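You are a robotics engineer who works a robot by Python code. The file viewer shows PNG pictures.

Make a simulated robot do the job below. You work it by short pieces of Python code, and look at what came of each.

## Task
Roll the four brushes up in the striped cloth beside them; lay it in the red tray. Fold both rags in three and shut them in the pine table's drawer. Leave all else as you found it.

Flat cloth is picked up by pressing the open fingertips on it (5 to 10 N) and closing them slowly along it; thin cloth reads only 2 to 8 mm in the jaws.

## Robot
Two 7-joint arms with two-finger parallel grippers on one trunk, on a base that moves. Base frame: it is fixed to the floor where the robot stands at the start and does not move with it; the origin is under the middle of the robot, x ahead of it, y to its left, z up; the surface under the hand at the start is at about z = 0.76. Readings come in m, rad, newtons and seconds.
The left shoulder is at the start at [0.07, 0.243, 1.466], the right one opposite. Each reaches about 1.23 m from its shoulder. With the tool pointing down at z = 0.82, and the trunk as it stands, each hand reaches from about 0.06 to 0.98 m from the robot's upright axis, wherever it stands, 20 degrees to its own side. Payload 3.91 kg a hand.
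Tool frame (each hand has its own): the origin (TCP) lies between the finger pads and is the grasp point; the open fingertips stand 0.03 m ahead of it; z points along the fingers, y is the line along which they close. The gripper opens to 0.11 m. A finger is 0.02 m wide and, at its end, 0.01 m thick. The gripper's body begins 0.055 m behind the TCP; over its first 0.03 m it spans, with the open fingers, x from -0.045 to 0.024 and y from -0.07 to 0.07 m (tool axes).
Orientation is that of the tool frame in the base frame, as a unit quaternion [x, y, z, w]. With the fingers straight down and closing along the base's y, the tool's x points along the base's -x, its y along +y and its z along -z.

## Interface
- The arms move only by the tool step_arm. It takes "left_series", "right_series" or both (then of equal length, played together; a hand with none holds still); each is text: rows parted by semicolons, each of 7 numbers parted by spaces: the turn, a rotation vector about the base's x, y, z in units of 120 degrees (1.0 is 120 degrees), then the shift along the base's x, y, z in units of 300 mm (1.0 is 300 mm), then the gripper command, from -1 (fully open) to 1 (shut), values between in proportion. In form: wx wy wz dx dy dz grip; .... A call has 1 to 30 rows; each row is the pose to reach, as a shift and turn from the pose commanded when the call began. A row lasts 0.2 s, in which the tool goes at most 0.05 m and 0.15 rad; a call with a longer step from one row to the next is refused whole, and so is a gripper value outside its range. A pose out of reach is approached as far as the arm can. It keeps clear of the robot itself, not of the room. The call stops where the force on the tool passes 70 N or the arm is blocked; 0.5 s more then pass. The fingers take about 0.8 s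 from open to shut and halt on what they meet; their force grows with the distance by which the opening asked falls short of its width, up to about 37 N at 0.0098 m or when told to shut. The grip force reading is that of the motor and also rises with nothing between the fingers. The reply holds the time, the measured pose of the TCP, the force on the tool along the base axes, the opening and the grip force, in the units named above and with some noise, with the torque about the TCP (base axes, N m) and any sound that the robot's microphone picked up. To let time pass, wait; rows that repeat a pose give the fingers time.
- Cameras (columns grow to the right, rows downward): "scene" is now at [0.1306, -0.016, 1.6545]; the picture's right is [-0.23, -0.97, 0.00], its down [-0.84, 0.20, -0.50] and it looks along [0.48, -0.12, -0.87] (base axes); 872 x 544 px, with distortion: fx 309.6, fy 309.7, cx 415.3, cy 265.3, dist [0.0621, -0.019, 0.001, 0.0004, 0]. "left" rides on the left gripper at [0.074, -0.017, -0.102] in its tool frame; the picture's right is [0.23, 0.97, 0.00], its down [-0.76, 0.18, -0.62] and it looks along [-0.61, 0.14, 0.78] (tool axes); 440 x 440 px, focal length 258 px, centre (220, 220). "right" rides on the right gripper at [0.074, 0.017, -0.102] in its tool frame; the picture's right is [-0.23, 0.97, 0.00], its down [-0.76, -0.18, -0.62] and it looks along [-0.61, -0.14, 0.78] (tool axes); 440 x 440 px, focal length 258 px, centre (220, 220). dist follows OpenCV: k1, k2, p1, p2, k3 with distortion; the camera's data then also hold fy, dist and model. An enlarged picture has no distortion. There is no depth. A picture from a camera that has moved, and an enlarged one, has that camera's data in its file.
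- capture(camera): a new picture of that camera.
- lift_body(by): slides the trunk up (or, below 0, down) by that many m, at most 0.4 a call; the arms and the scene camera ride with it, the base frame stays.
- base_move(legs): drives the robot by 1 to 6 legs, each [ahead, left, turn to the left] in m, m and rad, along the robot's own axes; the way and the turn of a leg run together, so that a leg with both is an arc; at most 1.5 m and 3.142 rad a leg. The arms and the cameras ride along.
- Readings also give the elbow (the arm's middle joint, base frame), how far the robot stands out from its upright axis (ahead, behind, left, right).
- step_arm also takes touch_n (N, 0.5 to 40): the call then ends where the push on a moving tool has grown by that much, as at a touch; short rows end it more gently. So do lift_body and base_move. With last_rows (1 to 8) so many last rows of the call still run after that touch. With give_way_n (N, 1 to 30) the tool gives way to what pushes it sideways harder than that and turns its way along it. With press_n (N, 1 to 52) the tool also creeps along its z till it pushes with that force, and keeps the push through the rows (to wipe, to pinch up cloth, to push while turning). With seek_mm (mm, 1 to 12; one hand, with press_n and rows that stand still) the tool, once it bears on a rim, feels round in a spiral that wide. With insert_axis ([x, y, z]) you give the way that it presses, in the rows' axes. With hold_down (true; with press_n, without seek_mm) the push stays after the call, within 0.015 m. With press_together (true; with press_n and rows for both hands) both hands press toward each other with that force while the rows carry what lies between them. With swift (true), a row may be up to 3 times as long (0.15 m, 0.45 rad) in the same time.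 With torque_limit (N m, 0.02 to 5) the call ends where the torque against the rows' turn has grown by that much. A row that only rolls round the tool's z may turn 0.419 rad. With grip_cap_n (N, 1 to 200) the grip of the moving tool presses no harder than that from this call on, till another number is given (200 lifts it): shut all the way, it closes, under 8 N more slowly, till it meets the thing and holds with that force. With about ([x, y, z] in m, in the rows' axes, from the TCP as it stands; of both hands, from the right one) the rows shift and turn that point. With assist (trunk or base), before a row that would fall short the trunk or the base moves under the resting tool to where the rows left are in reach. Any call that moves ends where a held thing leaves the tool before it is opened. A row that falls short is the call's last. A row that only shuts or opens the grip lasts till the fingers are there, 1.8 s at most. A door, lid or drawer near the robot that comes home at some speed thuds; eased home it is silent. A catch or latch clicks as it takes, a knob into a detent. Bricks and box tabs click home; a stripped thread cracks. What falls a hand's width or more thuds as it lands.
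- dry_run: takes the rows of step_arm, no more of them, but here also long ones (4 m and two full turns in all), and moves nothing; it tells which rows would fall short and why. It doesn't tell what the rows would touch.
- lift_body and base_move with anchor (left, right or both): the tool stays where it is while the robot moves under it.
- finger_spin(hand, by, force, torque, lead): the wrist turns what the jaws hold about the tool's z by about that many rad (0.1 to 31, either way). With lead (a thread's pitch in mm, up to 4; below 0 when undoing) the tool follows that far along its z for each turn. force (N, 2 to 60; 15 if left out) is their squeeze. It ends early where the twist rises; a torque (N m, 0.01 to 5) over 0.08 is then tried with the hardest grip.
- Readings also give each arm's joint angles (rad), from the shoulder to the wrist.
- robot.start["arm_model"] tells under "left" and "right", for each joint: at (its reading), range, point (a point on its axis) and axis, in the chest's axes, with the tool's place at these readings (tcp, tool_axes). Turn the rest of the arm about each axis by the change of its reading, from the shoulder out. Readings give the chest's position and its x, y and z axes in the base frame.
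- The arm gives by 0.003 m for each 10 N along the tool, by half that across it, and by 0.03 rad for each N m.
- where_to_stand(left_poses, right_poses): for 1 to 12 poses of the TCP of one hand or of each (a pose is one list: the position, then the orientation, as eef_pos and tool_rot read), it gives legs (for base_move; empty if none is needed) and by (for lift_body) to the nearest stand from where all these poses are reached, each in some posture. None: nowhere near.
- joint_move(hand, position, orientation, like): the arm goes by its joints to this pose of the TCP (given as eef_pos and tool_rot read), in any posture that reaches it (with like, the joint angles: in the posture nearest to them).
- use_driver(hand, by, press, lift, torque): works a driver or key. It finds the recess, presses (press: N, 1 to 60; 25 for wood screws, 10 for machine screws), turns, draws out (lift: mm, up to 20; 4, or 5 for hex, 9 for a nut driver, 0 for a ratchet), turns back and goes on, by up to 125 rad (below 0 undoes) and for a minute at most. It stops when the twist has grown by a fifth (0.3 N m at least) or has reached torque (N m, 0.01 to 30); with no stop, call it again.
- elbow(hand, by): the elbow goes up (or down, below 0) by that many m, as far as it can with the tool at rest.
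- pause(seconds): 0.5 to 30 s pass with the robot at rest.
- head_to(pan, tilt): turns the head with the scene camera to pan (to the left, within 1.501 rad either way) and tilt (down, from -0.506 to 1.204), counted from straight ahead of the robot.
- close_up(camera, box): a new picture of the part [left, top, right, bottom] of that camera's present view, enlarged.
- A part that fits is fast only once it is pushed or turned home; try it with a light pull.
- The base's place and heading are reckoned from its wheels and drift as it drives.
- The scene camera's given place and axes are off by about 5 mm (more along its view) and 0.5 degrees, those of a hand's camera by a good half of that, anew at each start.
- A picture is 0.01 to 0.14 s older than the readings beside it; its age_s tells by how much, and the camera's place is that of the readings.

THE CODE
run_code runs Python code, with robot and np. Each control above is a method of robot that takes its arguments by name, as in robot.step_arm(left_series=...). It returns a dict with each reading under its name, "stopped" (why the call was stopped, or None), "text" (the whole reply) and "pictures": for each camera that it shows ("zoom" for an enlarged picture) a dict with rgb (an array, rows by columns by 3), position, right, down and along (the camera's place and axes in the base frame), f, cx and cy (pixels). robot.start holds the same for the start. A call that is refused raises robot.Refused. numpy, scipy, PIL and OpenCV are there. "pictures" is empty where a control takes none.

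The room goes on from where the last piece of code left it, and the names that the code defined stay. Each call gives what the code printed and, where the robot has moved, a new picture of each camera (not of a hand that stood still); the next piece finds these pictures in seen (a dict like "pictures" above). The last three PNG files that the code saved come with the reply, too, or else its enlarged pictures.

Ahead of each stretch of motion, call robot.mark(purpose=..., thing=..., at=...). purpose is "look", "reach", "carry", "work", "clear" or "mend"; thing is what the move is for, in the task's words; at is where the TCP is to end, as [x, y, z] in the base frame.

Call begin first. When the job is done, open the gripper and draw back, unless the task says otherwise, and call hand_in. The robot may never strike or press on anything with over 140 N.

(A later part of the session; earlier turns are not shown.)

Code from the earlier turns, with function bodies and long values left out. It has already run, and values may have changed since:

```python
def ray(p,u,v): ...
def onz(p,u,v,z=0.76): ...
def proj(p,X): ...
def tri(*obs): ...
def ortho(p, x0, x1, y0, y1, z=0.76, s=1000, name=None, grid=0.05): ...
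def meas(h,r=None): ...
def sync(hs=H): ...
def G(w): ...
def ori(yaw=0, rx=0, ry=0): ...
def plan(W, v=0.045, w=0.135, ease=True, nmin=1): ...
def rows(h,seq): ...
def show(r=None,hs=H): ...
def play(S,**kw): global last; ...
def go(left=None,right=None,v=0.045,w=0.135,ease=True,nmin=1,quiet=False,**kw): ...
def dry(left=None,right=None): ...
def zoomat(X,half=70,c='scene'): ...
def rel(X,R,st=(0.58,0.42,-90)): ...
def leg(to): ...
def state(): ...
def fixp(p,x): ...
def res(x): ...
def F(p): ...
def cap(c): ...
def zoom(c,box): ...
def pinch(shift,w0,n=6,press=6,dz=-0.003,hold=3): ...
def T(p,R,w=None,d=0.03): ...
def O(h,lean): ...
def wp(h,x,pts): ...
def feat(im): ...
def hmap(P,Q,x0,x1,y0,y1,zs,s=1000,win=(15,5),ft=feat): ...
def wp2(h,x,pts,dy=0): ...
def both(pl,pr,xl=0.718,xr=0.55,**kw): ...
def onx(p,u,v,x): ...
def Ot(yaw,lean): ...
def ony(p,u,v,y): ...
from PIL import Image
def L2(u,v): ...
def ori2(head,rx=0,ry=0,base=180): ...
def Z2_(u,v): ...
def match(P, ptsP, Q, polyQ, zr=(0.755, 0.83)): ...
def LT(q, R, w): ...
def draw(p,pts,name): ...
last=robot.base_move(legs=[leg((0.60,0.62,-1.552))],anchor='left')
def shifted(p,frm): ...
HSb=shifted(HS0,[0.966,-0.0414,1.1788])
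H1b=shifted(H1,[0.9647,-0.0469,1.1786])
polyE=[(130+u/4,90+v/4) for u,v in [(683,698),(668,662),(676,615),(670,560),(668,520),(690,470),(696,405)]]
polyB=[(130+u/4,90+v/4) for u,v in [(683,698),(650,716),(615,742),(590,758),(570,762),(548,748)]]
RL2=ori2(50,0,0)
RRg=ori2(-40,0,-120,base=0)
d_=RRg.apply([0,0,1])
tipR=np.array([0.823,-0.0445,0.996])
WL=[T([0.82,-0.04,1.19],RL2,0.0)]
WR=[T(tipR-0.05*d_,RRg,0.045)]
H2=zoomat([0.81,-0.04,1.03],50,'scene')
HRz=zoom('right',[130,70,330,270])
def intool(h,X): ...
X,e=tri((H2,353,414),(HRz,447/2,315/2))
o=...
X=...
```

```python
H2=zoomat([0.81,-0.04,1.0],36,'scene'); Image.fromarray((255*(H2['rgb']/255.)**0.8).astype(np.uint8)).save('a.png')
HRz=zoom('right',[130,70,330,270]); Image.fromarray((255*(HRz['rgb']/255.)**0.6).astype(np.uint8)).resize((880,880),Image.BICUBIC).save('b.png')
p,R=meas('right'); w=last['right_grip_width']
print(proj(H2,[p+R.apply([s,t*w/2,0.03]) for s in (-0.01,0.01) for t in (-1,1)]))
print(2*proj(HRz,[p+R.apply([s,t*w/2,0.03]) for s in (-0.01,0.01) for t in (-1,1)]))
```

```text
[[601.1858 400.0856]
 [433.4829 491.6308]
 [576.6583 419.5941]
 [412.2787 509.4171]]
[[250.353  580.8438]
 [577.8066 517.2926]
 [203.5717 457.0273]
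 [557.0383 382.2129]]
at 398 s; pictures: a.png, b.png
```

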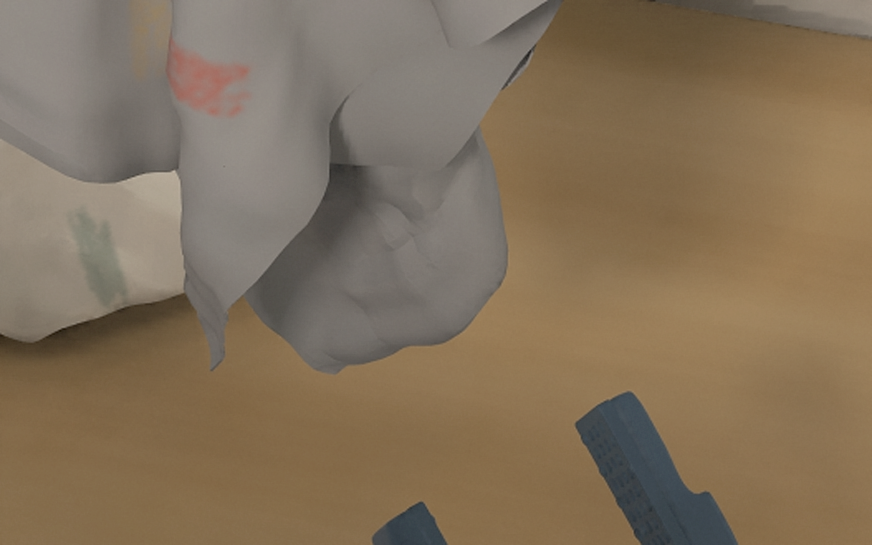

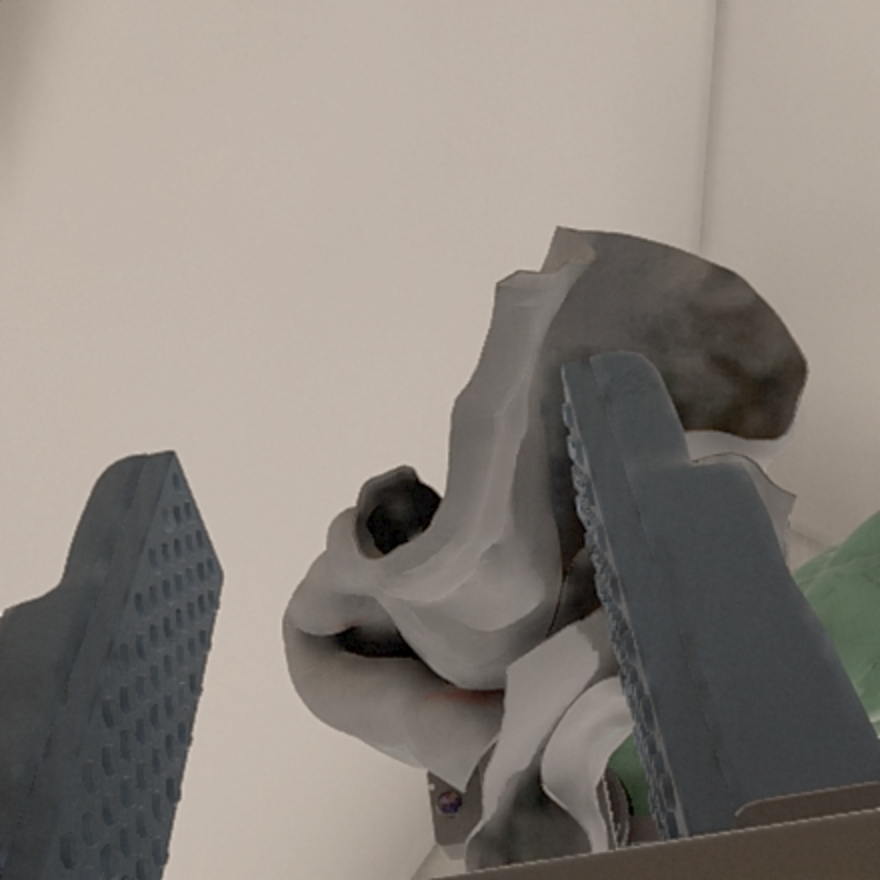

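```python
X,e=tri((H2,335,373),(HRz,497/2,283/2)); print(X,e,intool('right',X))
o=match(HRz,np.array([(492,325),(480,365),(455,402),(449,460),(440,515),(420,545)])/2,H2,[(335,373),(345,365),(385,357),(405,347),(440,343),(462,330),(500,287),(508,260)],zr=(0.95,1.1))
for X,_ in o: print(intool('right',X))
print('E24')
o=match(HRz,np.array([(515,272),(543,272),(557,228)])/2,H2,[(335,373),(313,369),(290,342),(262,320),(247,297)],zr=(0.95,1.1))
for X,_ in o: print(intool('right',X))
Hn=zoom('right',[130,70,330,270]); print(np.abs(Hn['rgb'].astype(float)-HRz['rgb']).mean())
Image.fromarray((255*(Hn['rgb']/255.)**0.6).astype(np.uint8)).resize((880,880),Image.BICUBIC).save('b.png')
```

```text
[ 0.8294 -0.0247  0.9789] [0.002364352828732417, 0.002364352828732568] [0.0112 0.0203 0.0658]
(np.float64(246.0), np.float64(162.5)) [ 0.8233 -0.0249  0.9836] 0.5
(np.float64(240.0), np.float64(182.5)) [ 0.8185 -0.0247  0.9875] 0.7
(np.float64(227.5), np.float64(201.0)) [ 0.8128 -0.0262  0.9908] 0.6
(np.float64(224.5), np.float64(230.0)) [ 0.8059 -0.0239  0.9962] 0.7
(np.float64(220.0), np.float64(257.5)) [ 0.7999 -0.0233  1.004 ] 0.6
(np.float64(210.0), np.float64(272.5)) [ 0.7958 -0.0259  1.01  ] 0.2
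[0.0049 0.0162 0.0642]
[-0.0004  0.0133  0.0628]
[-0.005   0.0085  0.0615]
[-0.013   0.0058  0.0584]
[-0.0223  0.0024  0.0579]
[-0.0282 -0.0022  0.0596]
E24
(np.float64(257.5), np.float64(136.0)) [ 0.83   -0.0243  0.9788] 7.0
(np.float64(271.5), np.float64(136.0)) [ 0.8331 -0.0216  0.9809] 0.6
(np.float64(278.5), np.float64(114.0)) [ 0.8434 -0.0255  0.9842] 0.3
[0.0114 0.021  0.0659]
[0.0099 0.0251 0.0675]
[0.0122 0.0287 0.0782]
6.284375
at 398 s; pictures: b.png
```

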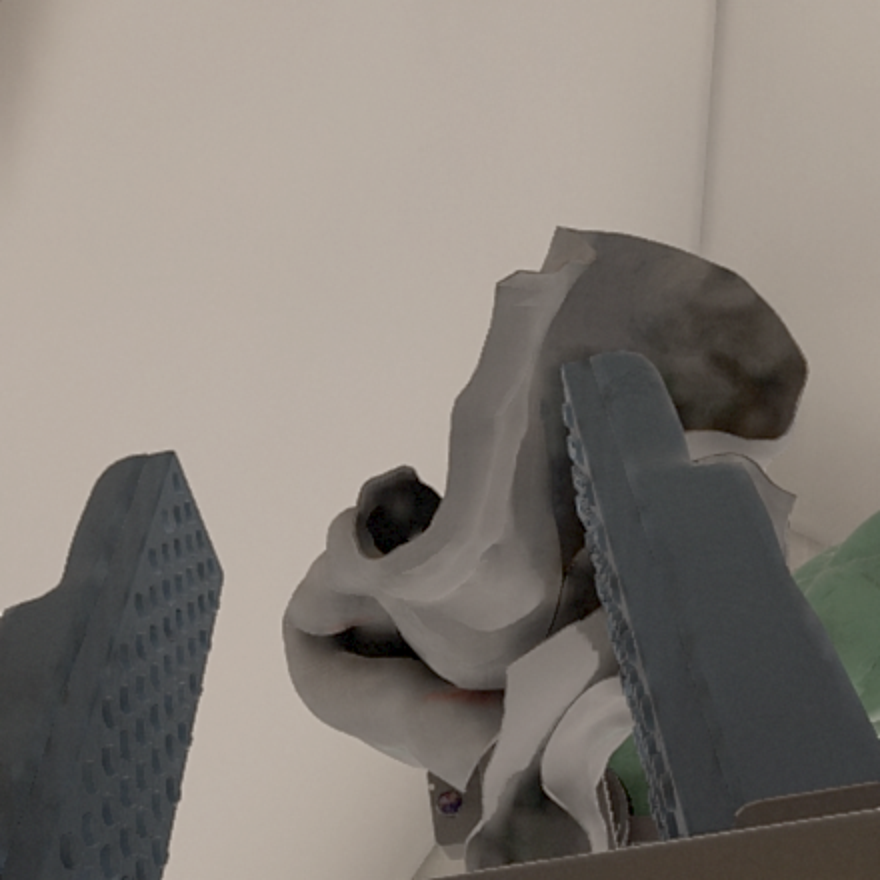

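```python
RRg=ori2(-22,0,-120,base=0); d_=RRg.apply([0,0,1])
tipR=np.array([0.829,-0.030,1.000])
robot.mark(purpose='reach',thing='grey rag: a hanging corner',at=list(T(tipR,RRg)[0]))
go(right=[T(tipR-0.04*d_,RRg,0.046),T(tipR,RRg,0.044)],v=0.02,w=0.1,quiet=True)
HRz=zoom('right',[130,70,330,270]); Image.fromarray((255*(HRz['rgb']/255.)**0.6).astype(np.uint8)).resize((880,880),Image.BICUBIC).save('b.png')
H2=zoomat([0.81,-0.04,1.0],36,'scene'); Image.fromarray((255*(H2['rgb']/255.)**0.8).astype(np.uint8)).save('a.png')
show()
```

```text
t 400.1 stopped: None
  left [ 0.819  -0.039   1.2201] z [-0.001  0.002 -1.   ] y [ 0.765 -0.644 -0.002] F [0.1, -0.3, -0.1] w 0.002 gf 37.1
  right [ 0.8032 -0.0202  0.9853] z [ 0.802 -0.33   0.498] y [0.378 0.926 0.003] F [-0.1, 0.0, -0.1] w 0.0432 gf 0.0
at 400 s; pictures: scene, right, b.png, a.png
```

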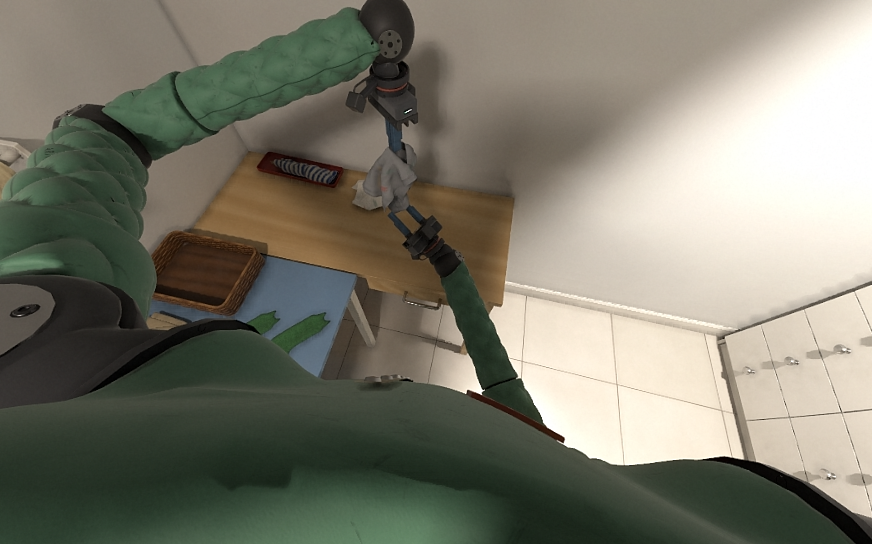

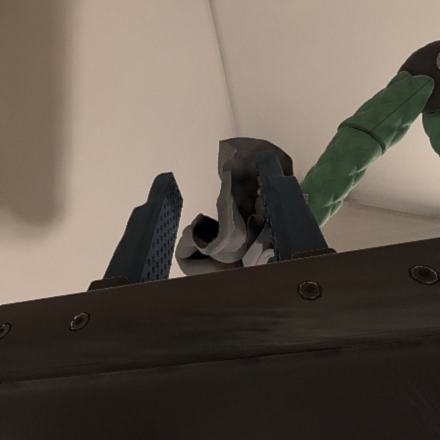

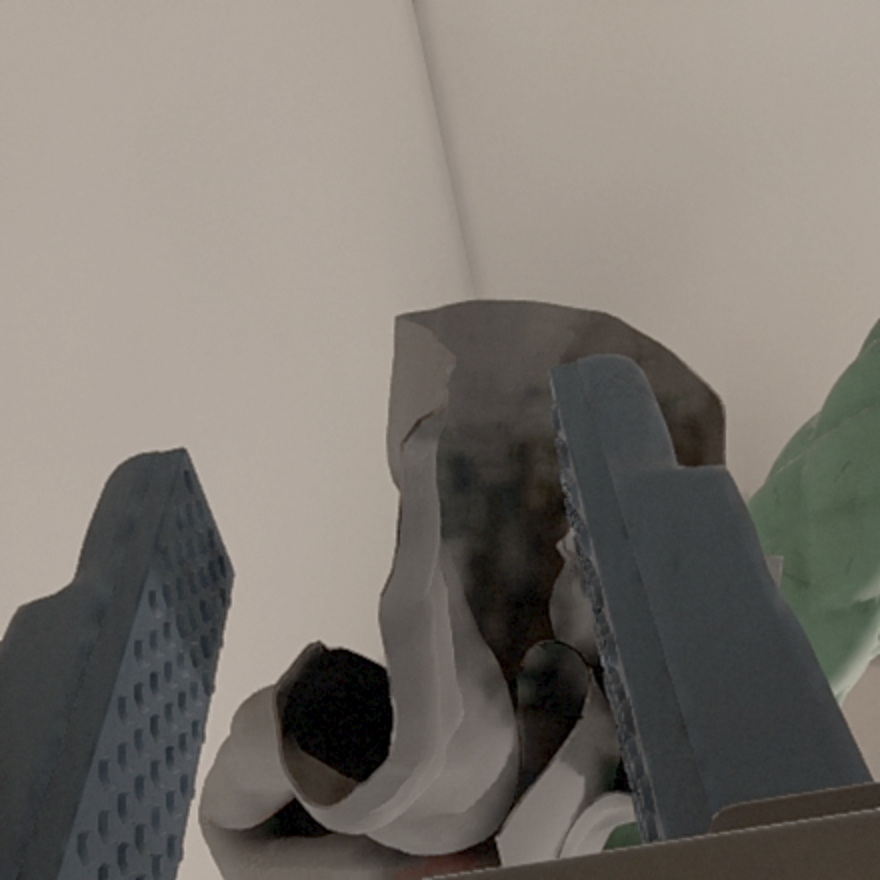

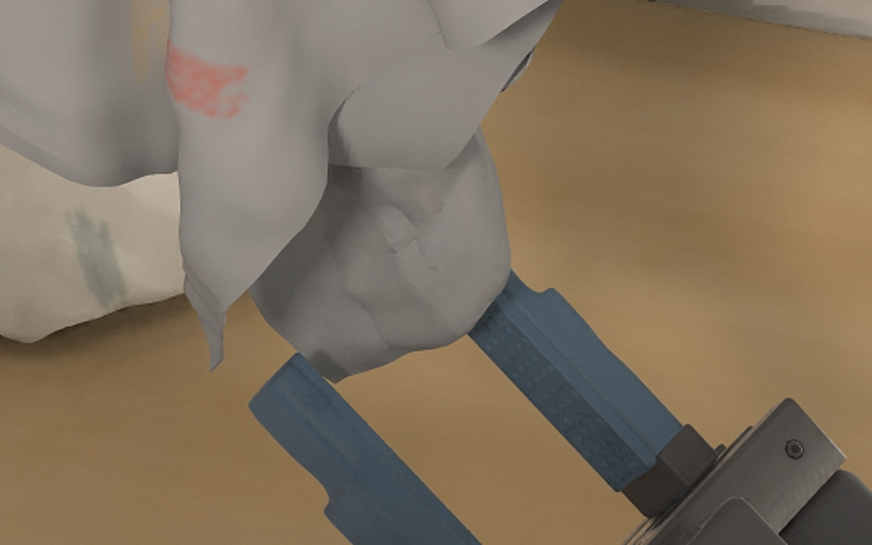

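```python
X,e=tri((H2,335,381),(HRz,402/2,445/2)); print(X,e,intool('right',X))
go(right=[T(tipR+0.003*d_,RRg,0.0)],nmin=3); state()
HRz=zoom('right',[130,70,330,270]); Image.fromarray((255*(HRz['rgb']/255.)**0.6).astype(np.uint8)).resize((880,880),Image.BICUBIC).save('b.png')
```

```text
[ 0.8266 -0.0221  0.9815] [0.0038453449813039445, 0.003845344981304121] [0.0145 0.0071 0.0175]
t 401.5 stopped: None
  right [ 0.8063 -0.0215  0.9866] z [ 0.802 -0.328  0.498] y [0.378 0.926 0.002] F [-0.2, 0.1, 0.1] w 0.0018 gf 37.1
  robot x, y, heading [0.5973, 0.6091, -1.553]
  left_elbow [1.236, 0.215, 1.302]
  right_elbow [0.381, 0.467, 0.928]
  stands out [0.72, 0.27, 0.73, 0.32]
  trunk travel left (down, up) [-0.91, 0.03]
at 402 s; pictures: scene, right, b.png
```

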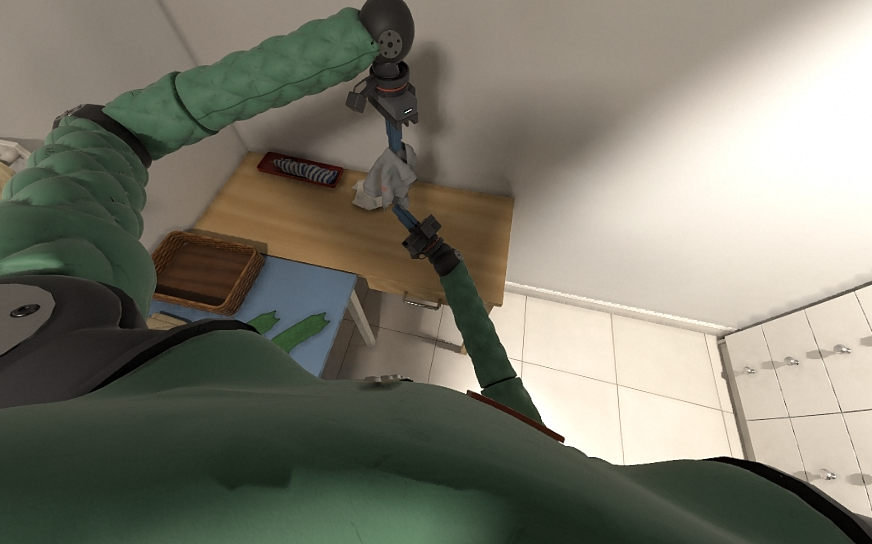

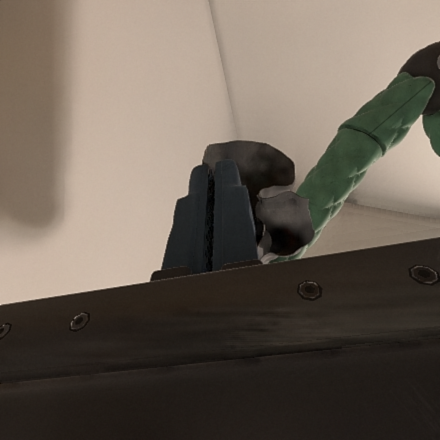

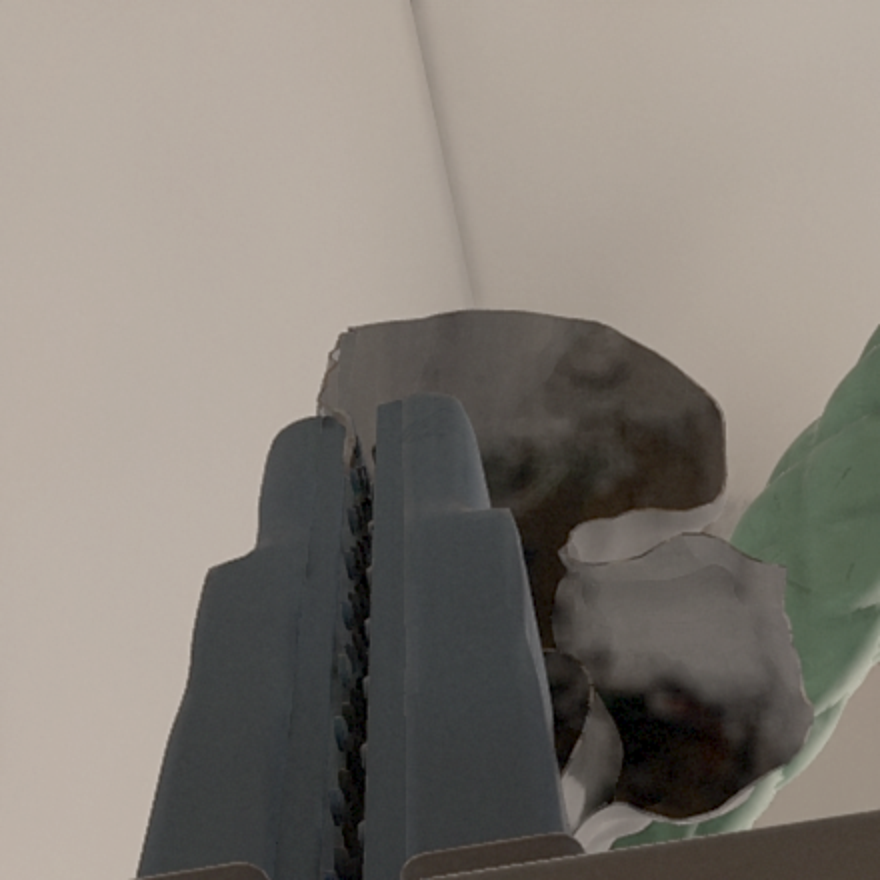

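```python
RLh=ori2(0,-15,0); RRh=ori2(0,-15,-12,base=0)
WL=[T([0.82,-0.04,1.17],ori2(33,-5,0),0.0),T([0.815,-0.04,1.13],ori2(16,-10,0),0.0),T([0.81,-0.04,1.09],RLh,0.0)]
WR=[T([0.74,-0.025,1.01],ori2(-15,-5,-85,base=0),0.0),T([0.655,-0.03,1.045],ori2(-7,-10,-48,base=0),0.0),T([0.625,-0.04,1.09],RRh,0.0)]
dry(left=WL,right=WR)
S=plan({'left':WL,'right':WR})
print([round(float(np.linalg.norm(a[0]+a[1].apply([0,0,.03])-b[0]-b[1].apply([0,0,.03]))),3) for a,b in zip(S['left'],S['right'])])
```

```text
15 rows: every row is in reach
[0.187, 0.184, 0.182, 0.18, 0.18, 0.179, 0.18, 0.181, 0.182, 0.181, 0.18, 0.181, 0.182, 0.184, 0.185]
at 402 s; pictures: scene
```

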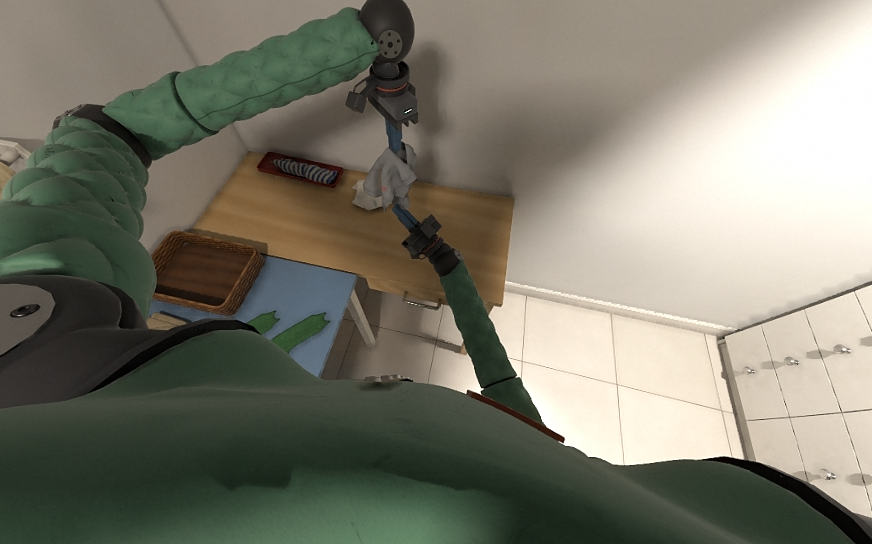

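```python
robot.mark(purpose='work',thing='grey rag: spread it by two corners',at=list(WR[-1][0]))
go(left=WL,right=WR); state(); print(last['right_joint angles'])
def G(p,g=0.8): return Image.fromarray((255*(p['rgb']/255.)**g).astype(np.uint8))
H2=zoomat([0.72,-0.04,0.98],90,'scene'); G(H2).save('a.png')
```

```text
t 405.9 stopped: None
  left [ 0.8097 -0.031   1.1194] z [-0.004 -0.258 -0.966] y [-0.001 -0.966  0.258] F [-0.1, 0.3, 0.0] w 0.002 gf 36.8
  right [ 0.6185 -0.0317  1.1185] z [ 0.206 -0.254 -0.945] y [ 0.003  0.966 -0.259] F [0.5, 0.0, -0.1] w 0.0018 gf 36.7
  robot x, y, heading [0.5973, 0.6091, -1.553]
  left_elbow [1.258, 0.25, 1.289]
  right_elbow [0.084, 0.11, 1.277]
  stands out [0.69, 0.27, 0.74, 0.6]
  trunk travel left (down, up) [-0.91, 0.03]
[1.143, 0.609, -1.431, 2.105, 0.969, -1.414, -0.113]
at 406 s; pictures: scene, right, left, a.png
```

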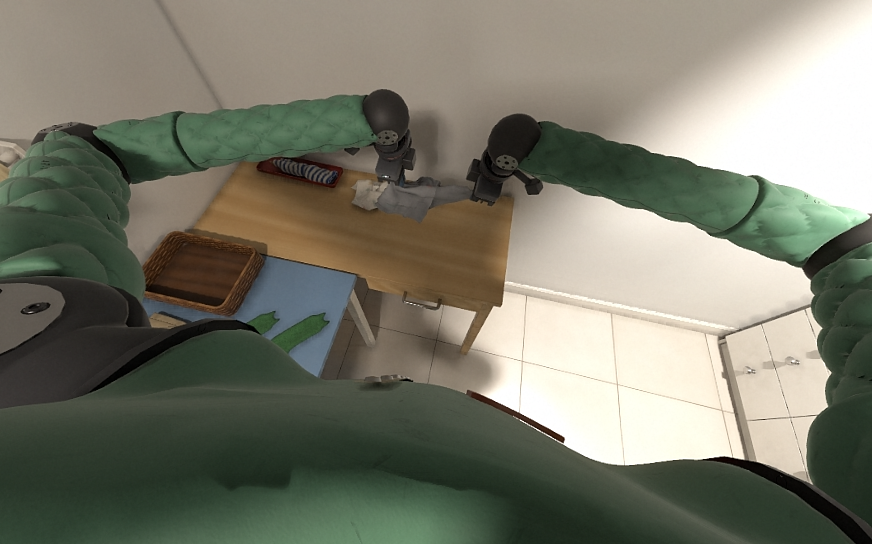

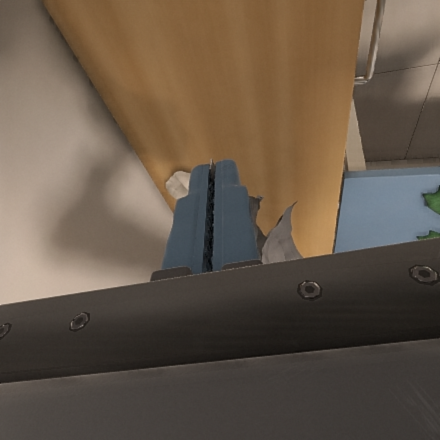

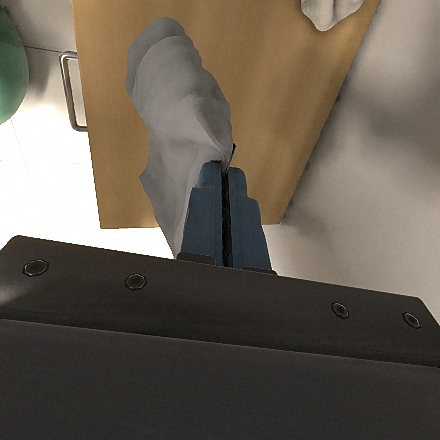

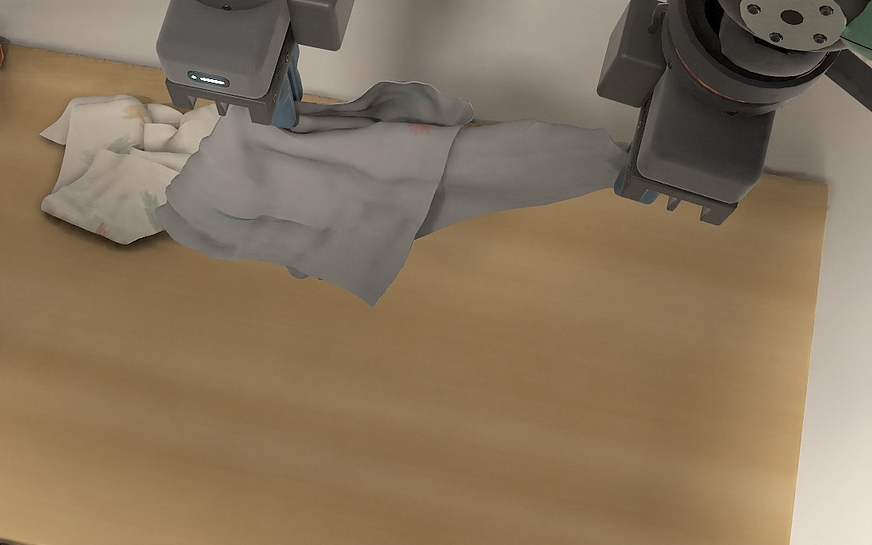

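```python
robot.mark(purpose='work',thing='grey rag: tug the nipped fold free',at=[0.85,-0.03,1.12])
for x,ry in ((0.818,8),(0.828,16),(0.838,22)):
    go(left=[T([x,-0.04,1.09],ori2(0,-15,ry),0.0)],v=0.006,nmin=2,grip_cap_n=4,quiet=True)
    print(x,last['stopped'],last['left_contact_force'],last['right_contact_force'],last['left_grip_width'],last['left_grasp_force'],last['right_grip_width'])
    if abs(last['right_contact_force'][0])>6 or last['stopped']: break
H2=zoomat([0.72,-0.04,0.98],90,'scene'); G(H2).save('a.png')
```

```text
Traceback (most recent call last):
  File "code4", line 58, in play
    last=robot.step_arm(**{h+'_series':rows(h,s) for h,s in part.items()},**kw)
                                       ~~~~^^^^^
  File "code4", line 46, in rows
    return '; '.join(' '.join('%.5f'%x for x in np.r_[(R*R0.inv()).as_rotvec()/np.radians(120),(p-p0)/0.3,G(g)]) for p,R,g in seq)
           ~~~~~~~~~^^^^^^^^^^^^^^^^^^^^^^^^^^^^^^^^^^^^^^^^^^^^^^^^^^^^^^^^^^^^^^^^^^^^^^^^^^^^^^^^^^^^^^^^^^^^^^^^^^^^^^^^^^^^^^
  File "code4", line 46, in <genexpr>
    return '; '.join(' '.join('%.5f'%x for x in np.r_[(R*R0.inv()).as_rotvec()/np.radians(120),(p-p0)/0.3,G(g)]) for p,R,g in seq)
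                                                                                                          ~^^^
  File "code149", line 3, in G
    def G(p,g=0.8): return Image.fromarray((255*(p['rgb']/255.)**g).astype(np.uint8))
                                                 ~^^^^^^^
TypeError: 'float' object is not subscriptable
at 406 s; pictures: none, as the robot has not moved
```

```python
import linecache
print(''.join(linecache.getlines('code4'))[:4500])
def IM(p,g=0.8): return Image.fromarray((255*(p['rgb']/255.)**g).astype(np.uint8))
```

```text
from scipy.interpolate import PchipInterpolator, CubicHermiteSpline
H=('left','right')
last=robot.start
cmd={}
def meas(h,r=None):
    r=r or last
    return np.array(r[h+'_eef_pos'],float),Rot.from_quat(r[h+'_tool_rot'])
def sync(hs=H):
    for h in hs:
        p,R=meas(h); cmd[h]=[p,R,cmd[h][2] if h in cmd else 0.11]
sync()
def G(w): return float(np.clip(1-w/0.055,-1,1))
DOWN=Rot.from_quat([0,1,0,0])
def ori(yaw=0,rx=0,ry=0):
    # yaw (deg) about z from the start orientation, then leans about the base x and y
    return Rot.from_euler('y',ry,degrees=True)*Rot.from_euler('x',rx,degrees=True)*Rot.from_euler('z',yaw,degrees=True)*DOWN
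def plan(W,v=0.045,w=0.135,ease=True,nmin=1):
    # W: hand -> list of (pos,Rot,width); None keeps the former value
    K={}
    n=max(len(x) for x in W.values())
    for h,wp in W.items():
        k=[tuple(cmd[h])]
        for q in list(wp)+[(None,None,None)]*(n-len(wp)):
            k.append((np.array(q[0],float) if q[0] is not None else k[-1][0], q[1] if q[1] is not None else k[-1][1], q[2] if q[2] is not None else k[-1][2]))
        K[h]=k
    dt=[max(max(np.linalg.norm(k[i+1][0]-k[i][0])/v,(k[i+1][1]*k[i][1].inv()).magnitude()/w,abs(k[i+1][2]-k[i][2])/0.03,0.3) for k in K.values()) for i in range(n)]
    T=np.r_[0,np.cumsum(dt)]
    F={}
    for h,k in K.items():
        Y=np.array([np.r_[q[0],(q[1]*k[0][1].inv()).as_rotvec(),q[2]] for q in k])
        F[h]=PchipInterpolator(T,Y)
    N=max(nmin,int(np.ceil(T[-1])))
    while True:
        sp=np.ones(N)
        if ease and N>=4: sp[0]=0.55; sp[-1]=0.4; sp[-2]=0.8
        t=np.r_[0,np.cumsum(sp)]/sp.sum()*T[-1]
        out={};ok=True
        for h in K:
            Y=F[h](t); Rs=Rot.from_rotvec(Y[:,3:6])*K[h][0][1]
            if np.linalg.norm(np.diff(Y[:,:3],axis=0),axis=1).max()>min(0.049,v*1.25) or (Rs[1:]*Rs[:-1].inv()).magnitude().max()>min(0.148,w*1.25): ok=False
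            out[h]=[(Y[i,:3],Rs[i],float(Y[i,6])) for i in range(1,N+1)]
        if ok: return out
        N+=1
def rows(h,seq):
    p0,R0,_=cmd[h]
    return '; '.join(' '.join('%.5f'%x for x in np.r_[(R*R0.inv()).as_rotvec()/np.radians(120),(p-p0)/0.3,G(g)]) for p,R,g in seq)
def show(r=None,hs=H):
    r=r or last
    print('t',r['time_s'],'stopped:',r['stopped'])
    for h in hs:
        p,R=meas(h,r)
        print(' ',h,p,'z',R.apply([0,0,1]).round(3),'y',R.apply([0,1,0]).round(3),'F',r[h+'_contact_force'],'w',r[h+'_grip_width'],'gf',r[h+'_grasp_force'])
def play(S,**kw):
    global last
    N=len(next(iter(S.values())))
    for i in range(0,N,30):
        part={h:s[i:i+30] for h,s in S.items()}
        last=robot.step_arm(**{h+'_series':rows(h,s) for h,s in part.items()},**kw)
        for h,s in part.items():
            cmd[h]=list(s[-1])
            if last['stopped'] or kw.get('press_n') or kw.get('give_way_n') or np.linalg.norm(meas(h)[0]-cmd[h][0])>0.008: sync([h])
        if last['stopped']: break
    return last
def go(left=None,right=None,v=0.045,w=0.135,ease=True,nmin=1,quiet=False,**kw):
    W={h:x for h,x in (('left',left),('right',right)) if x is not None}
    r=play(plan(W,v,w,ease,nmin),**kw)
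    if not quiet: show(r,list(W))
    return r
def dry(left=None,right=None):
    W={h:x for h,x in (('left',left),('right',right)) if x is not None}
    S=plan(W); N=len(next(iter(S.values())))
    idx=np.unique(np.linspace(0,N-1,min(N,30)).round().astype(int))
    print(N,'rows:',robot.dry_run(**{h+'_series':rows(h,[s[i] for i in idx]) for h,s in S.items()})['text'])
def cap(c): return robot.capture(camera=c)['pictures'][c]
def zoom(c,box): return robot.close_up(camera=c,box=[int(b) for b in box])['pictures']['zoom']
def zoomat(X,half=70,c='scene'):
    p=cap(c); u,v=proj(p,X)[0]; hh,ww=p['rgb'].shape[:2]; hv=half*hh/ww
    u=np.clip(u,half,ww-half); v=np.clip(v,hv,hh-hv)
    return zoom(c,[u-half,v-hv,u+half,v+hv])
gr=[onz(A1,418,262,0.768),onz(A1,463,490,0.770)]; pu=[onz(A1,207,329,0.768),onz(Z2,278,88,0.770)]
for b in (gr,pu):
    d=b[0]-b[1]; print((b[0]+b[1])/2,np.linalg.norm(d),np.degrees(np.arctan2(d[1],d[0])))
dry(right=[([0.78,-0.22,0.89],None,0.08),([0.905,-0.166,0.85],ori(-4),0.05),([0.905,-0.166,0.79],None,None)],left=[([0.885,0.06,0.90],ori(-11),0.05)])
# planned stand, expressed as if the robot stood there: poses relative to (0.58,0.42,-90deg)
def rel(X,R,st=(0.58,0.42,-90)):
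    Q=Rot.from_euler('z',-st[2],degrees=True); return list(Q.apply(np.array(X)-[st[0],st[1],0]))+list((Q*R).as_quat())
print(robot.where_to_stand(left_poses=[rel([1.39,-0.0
at 406 s; pictures: none, as the robot has not moved
```

```python
def G(w): return float(np.clip(1-w/0.055,-1,1))
robot.mark(purpose='work',thing='grey rag: tug the nipped fold free',at=[0.85,-0.03,1.12])
for x,ry in ((0.818,8),(0.828,16),(0.838,22)):
    go(left=[T([x,-0.04,1.09],ori2(0,-15,ry),0.0)],v=0.006,nmin=2,grip_cap_n=4,quiet=True)
    print(x,last['stopped'],last['left_contact_force'],last['right_contact_force'],last['left_grip_width'],last['left_grasp_force'],last['right_grip_width'])
    if abs(last['right_contact_force'][0])>6 or last['stopped']: break
H2=zoomat([0.72,-0.04,0.98],90,'scene'); IM(H2).save('a.png')
```

```text
0.818 None [-0.3, 0.2, -0.3] [0.8, -0.1, -0.2] 0.003 3.2 0.0018
0.828 None [-1.1, -0.3, -0.5] [1.1, 0.1, -0.1] 0.003 2.9 0.0018
0.838 None [-0.9, -0.6, 0.3] [1.3, 0.1, -0.2] 0.003 3.3 0.0018
at 409 s; pictures: scene, left, a.png
```

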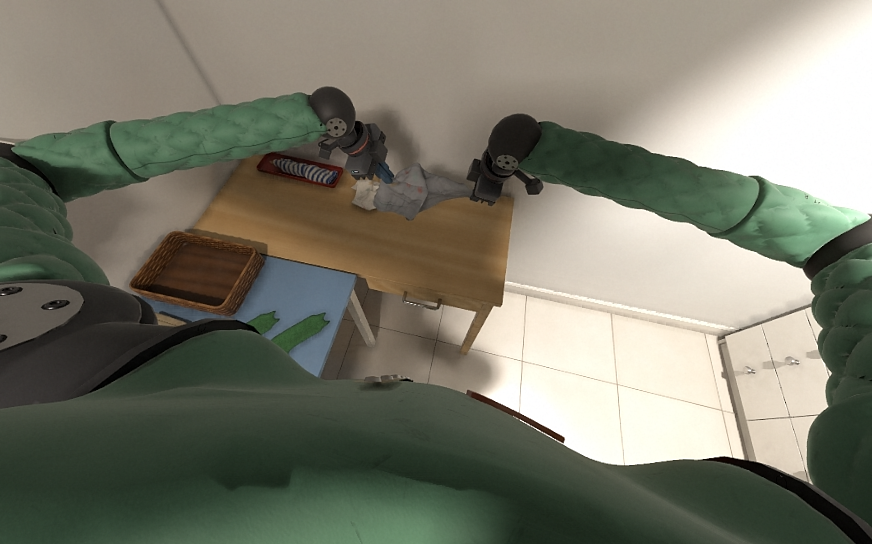

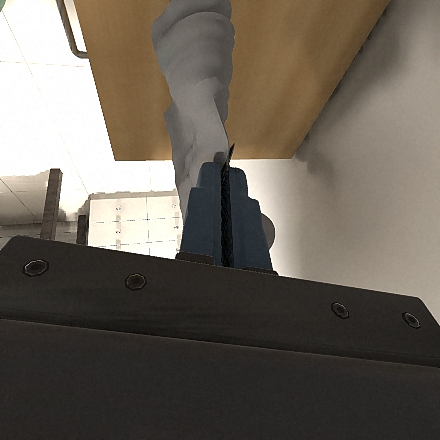

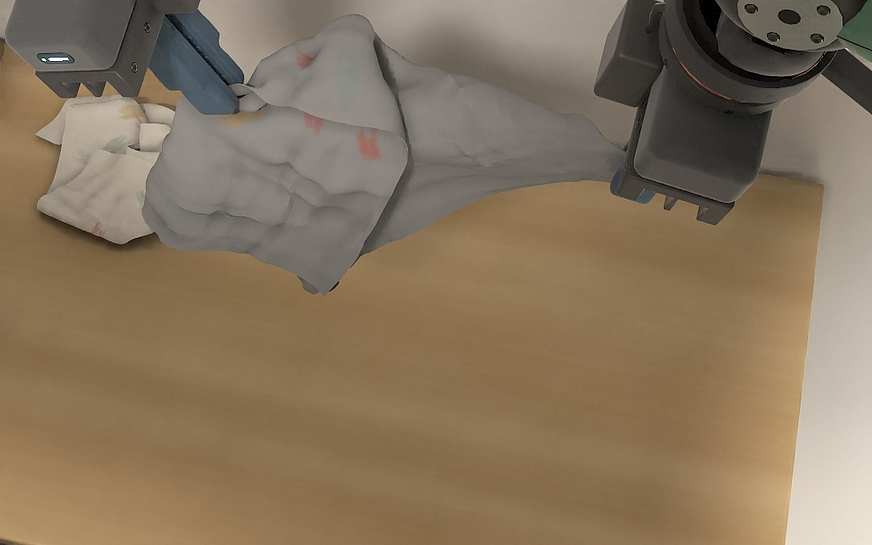

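```python
for x,ry in ((0.848,26),(0.858,28)):
    go(left=[T([x,-0.04,1.09],ori2(0,-15,ry),0.0)],v=0.006,nmin=2,quiet=True)
    print(x,last['stopped'],last['left_contact_force'],last['right_contact_force'],last['left_grip_width'],last['left_grasp_force'],last['right_grip_width'])
    if abs(last['right_contact_force'][0])>5 or last['stopped'] or abs(last['right_contact_force'][0])<0.6: break
H2=zoomat([0.72,-0.04,0.98],90,'scene'); IM(H2).save('a.png')
Zl=zoom('left',[160,90,290,220]); IM(Zl).resize((880,880),Image.BICUBIC).save('b.png')
```

```text
0.848 None [-1.5, -0.3, 0.0] [1.9, 0.0, -0.2] 0.0027 3.2 0.0018
0.858 None [0.2, -0.1, -0.3] [0.0, 0.1, -0.1] 0.002 3.9 0.0018
at 412 s; pictures: scene, left, a.png, b.png
```

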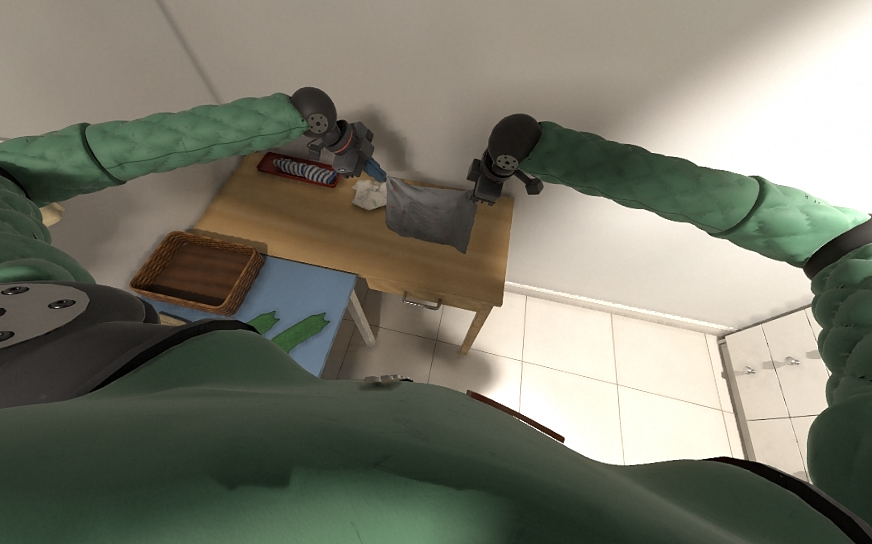

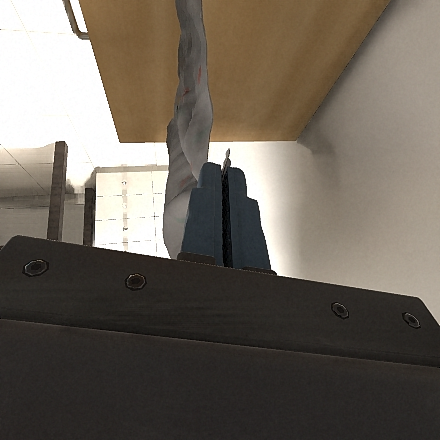

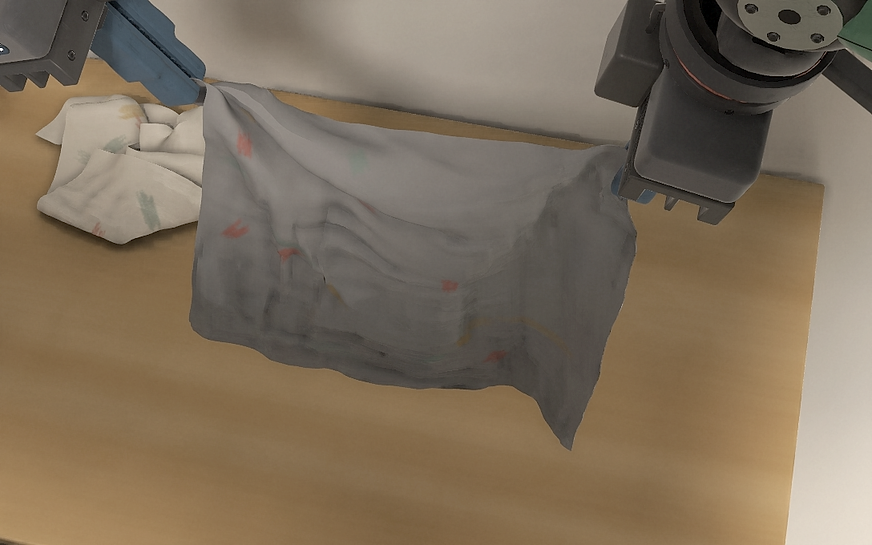

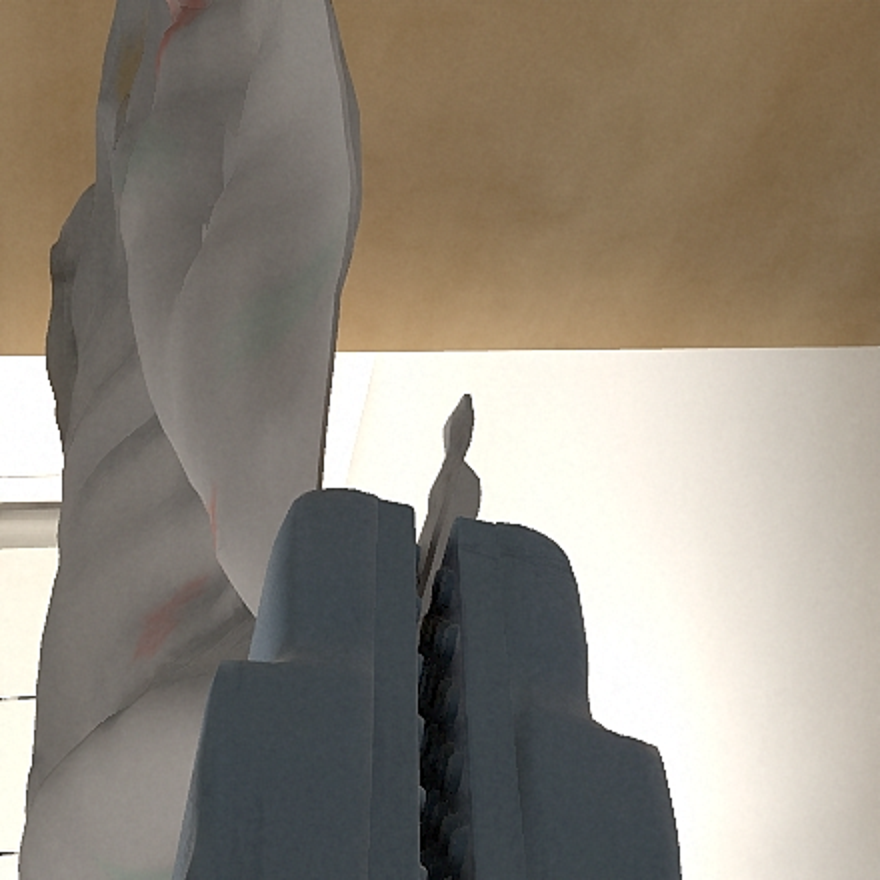

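```python
Za=zoomat([0.845,-0.04,1.075],18,'scene'); IM(Za,0.7).save('a.png')
Zb=zoomat([0.635,-0.04,1.075],18,'scene'); IM(Zb,0.7).save('b.png')
IM(cap('right'),0.7).resize((880,880),Image.BICUBIC).save('c.png')
for n,(u,v) in dict(bl=(193,328),br=(571,449),br2=(525,392),bm=(380,383),tl=(207,85),tm=(420,133)).items(): print(n,ony(H2,u,v,-0.04))
```

```text
bl [ 0.8766 -0.04    0.8729]
br [ 0.6239 -0.04    0.8321]
br2 [ 0.6595 -0.04    0.8837]
bm [ 0.7518 -0.04    0.8582]
tl [ 0.8483 -0.04    1.0919]
tm [ 0.7351 -0.04    1.0883]
at 414 s; pictures: a.png, b.png, c.png
```

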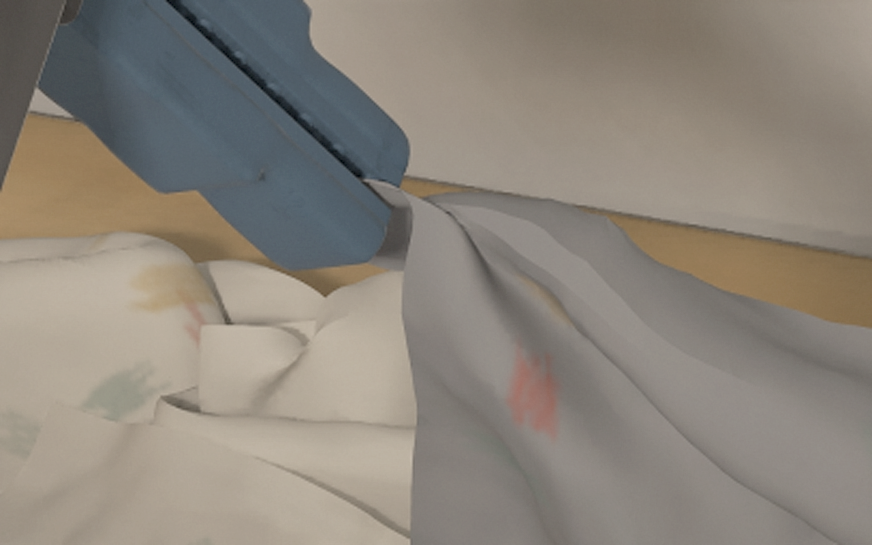

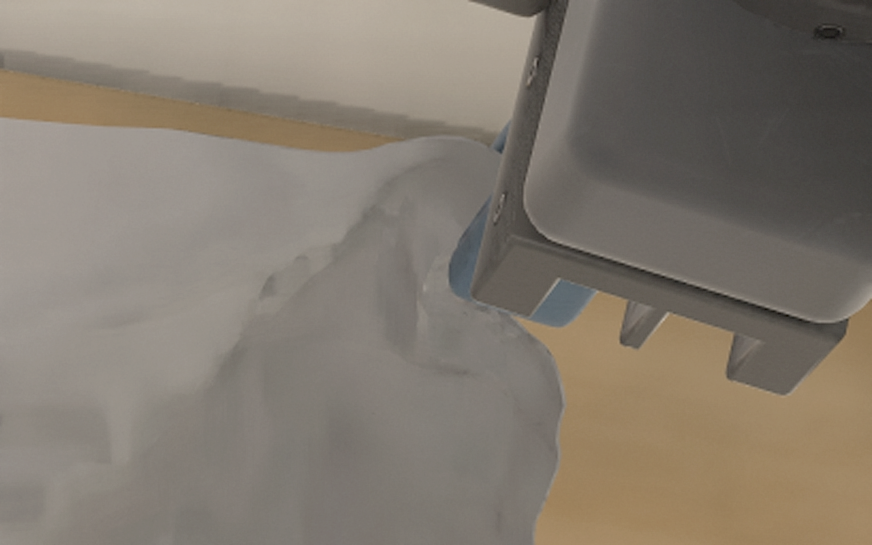

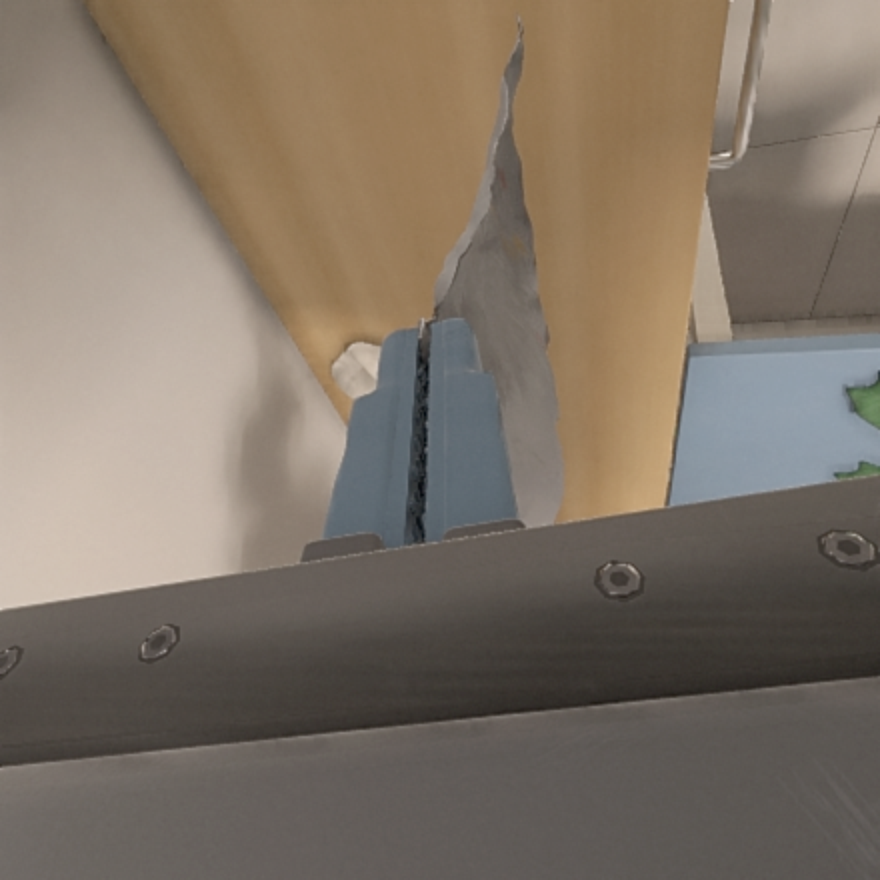

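```python
RLu=ori(72,0,38)
W=[T([0.858,-0.04,1.09],ori(135,-8,33),0.0),T([0.862,-0.04,1.09],RLu,0.0)]
dry(left=W)
robot.mark(purpose='work',thing='grey rag: untwist the corner',at=list(W[-1][0]))
```

```text
14 rows: every row is in reach
at 414 s; pictures: scene
```

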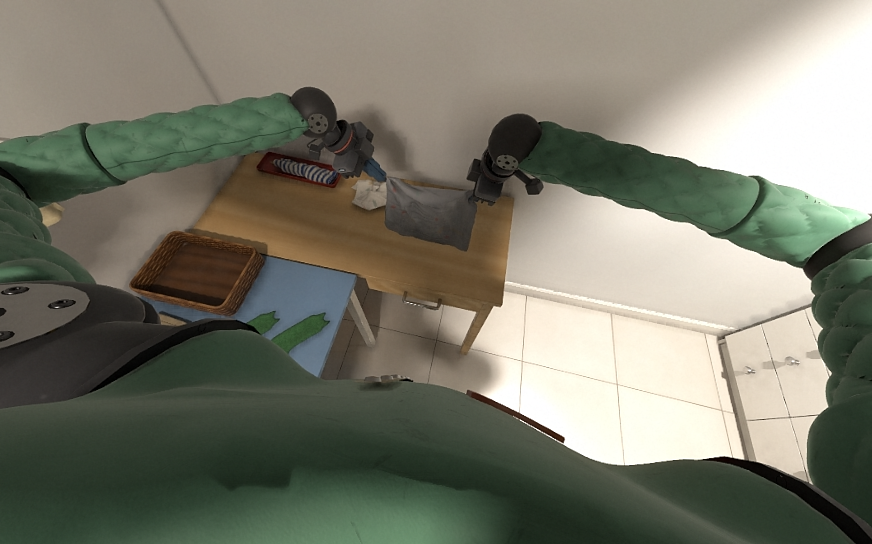

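```python
go(left=W,grip_cap_n=200); state(); print(last['left_joint angles'],last['right_contact_force'])
H2=zoomat([0.74,-0.04,0.98],90,'scene'); IM(H2).save('a.png')
HL=cap('left'); IM(HL,0.7).resize((880,880),Image.BICUBIC).save('b.png')
Za=zoomat([0.845,-0.04,1.075],18,'scene'); IM(Za,0.7).save('c.png')
```

```text
t 417.2 stopped: None
  left [ 0.8804 -0.039   1.1138] z [-0.619  0.003 -0.785] y [-0.747  0.307  0.59 ] F [0.3, -0.7, -0.1] w 0.0015 gf 36.7
  robot x, y, heading [0.5973, 0.6091, -1.553]
  left_elbow [1.32, 0.35, 1.307]
  right_elbow [0.083, 0.111, 1.277]
  stands out [0.76, 0.27, 0.81, 0.6]
  trunk travel left (down, up) [-0.91, 0.03]
[0.848, 1.133, -1.086, 1.993, 1.752, -1.077, -2.822] [0.0, 0.0, -0.1]
at 417 s; pictures: scene, left, a.png, b.png, c.png
```

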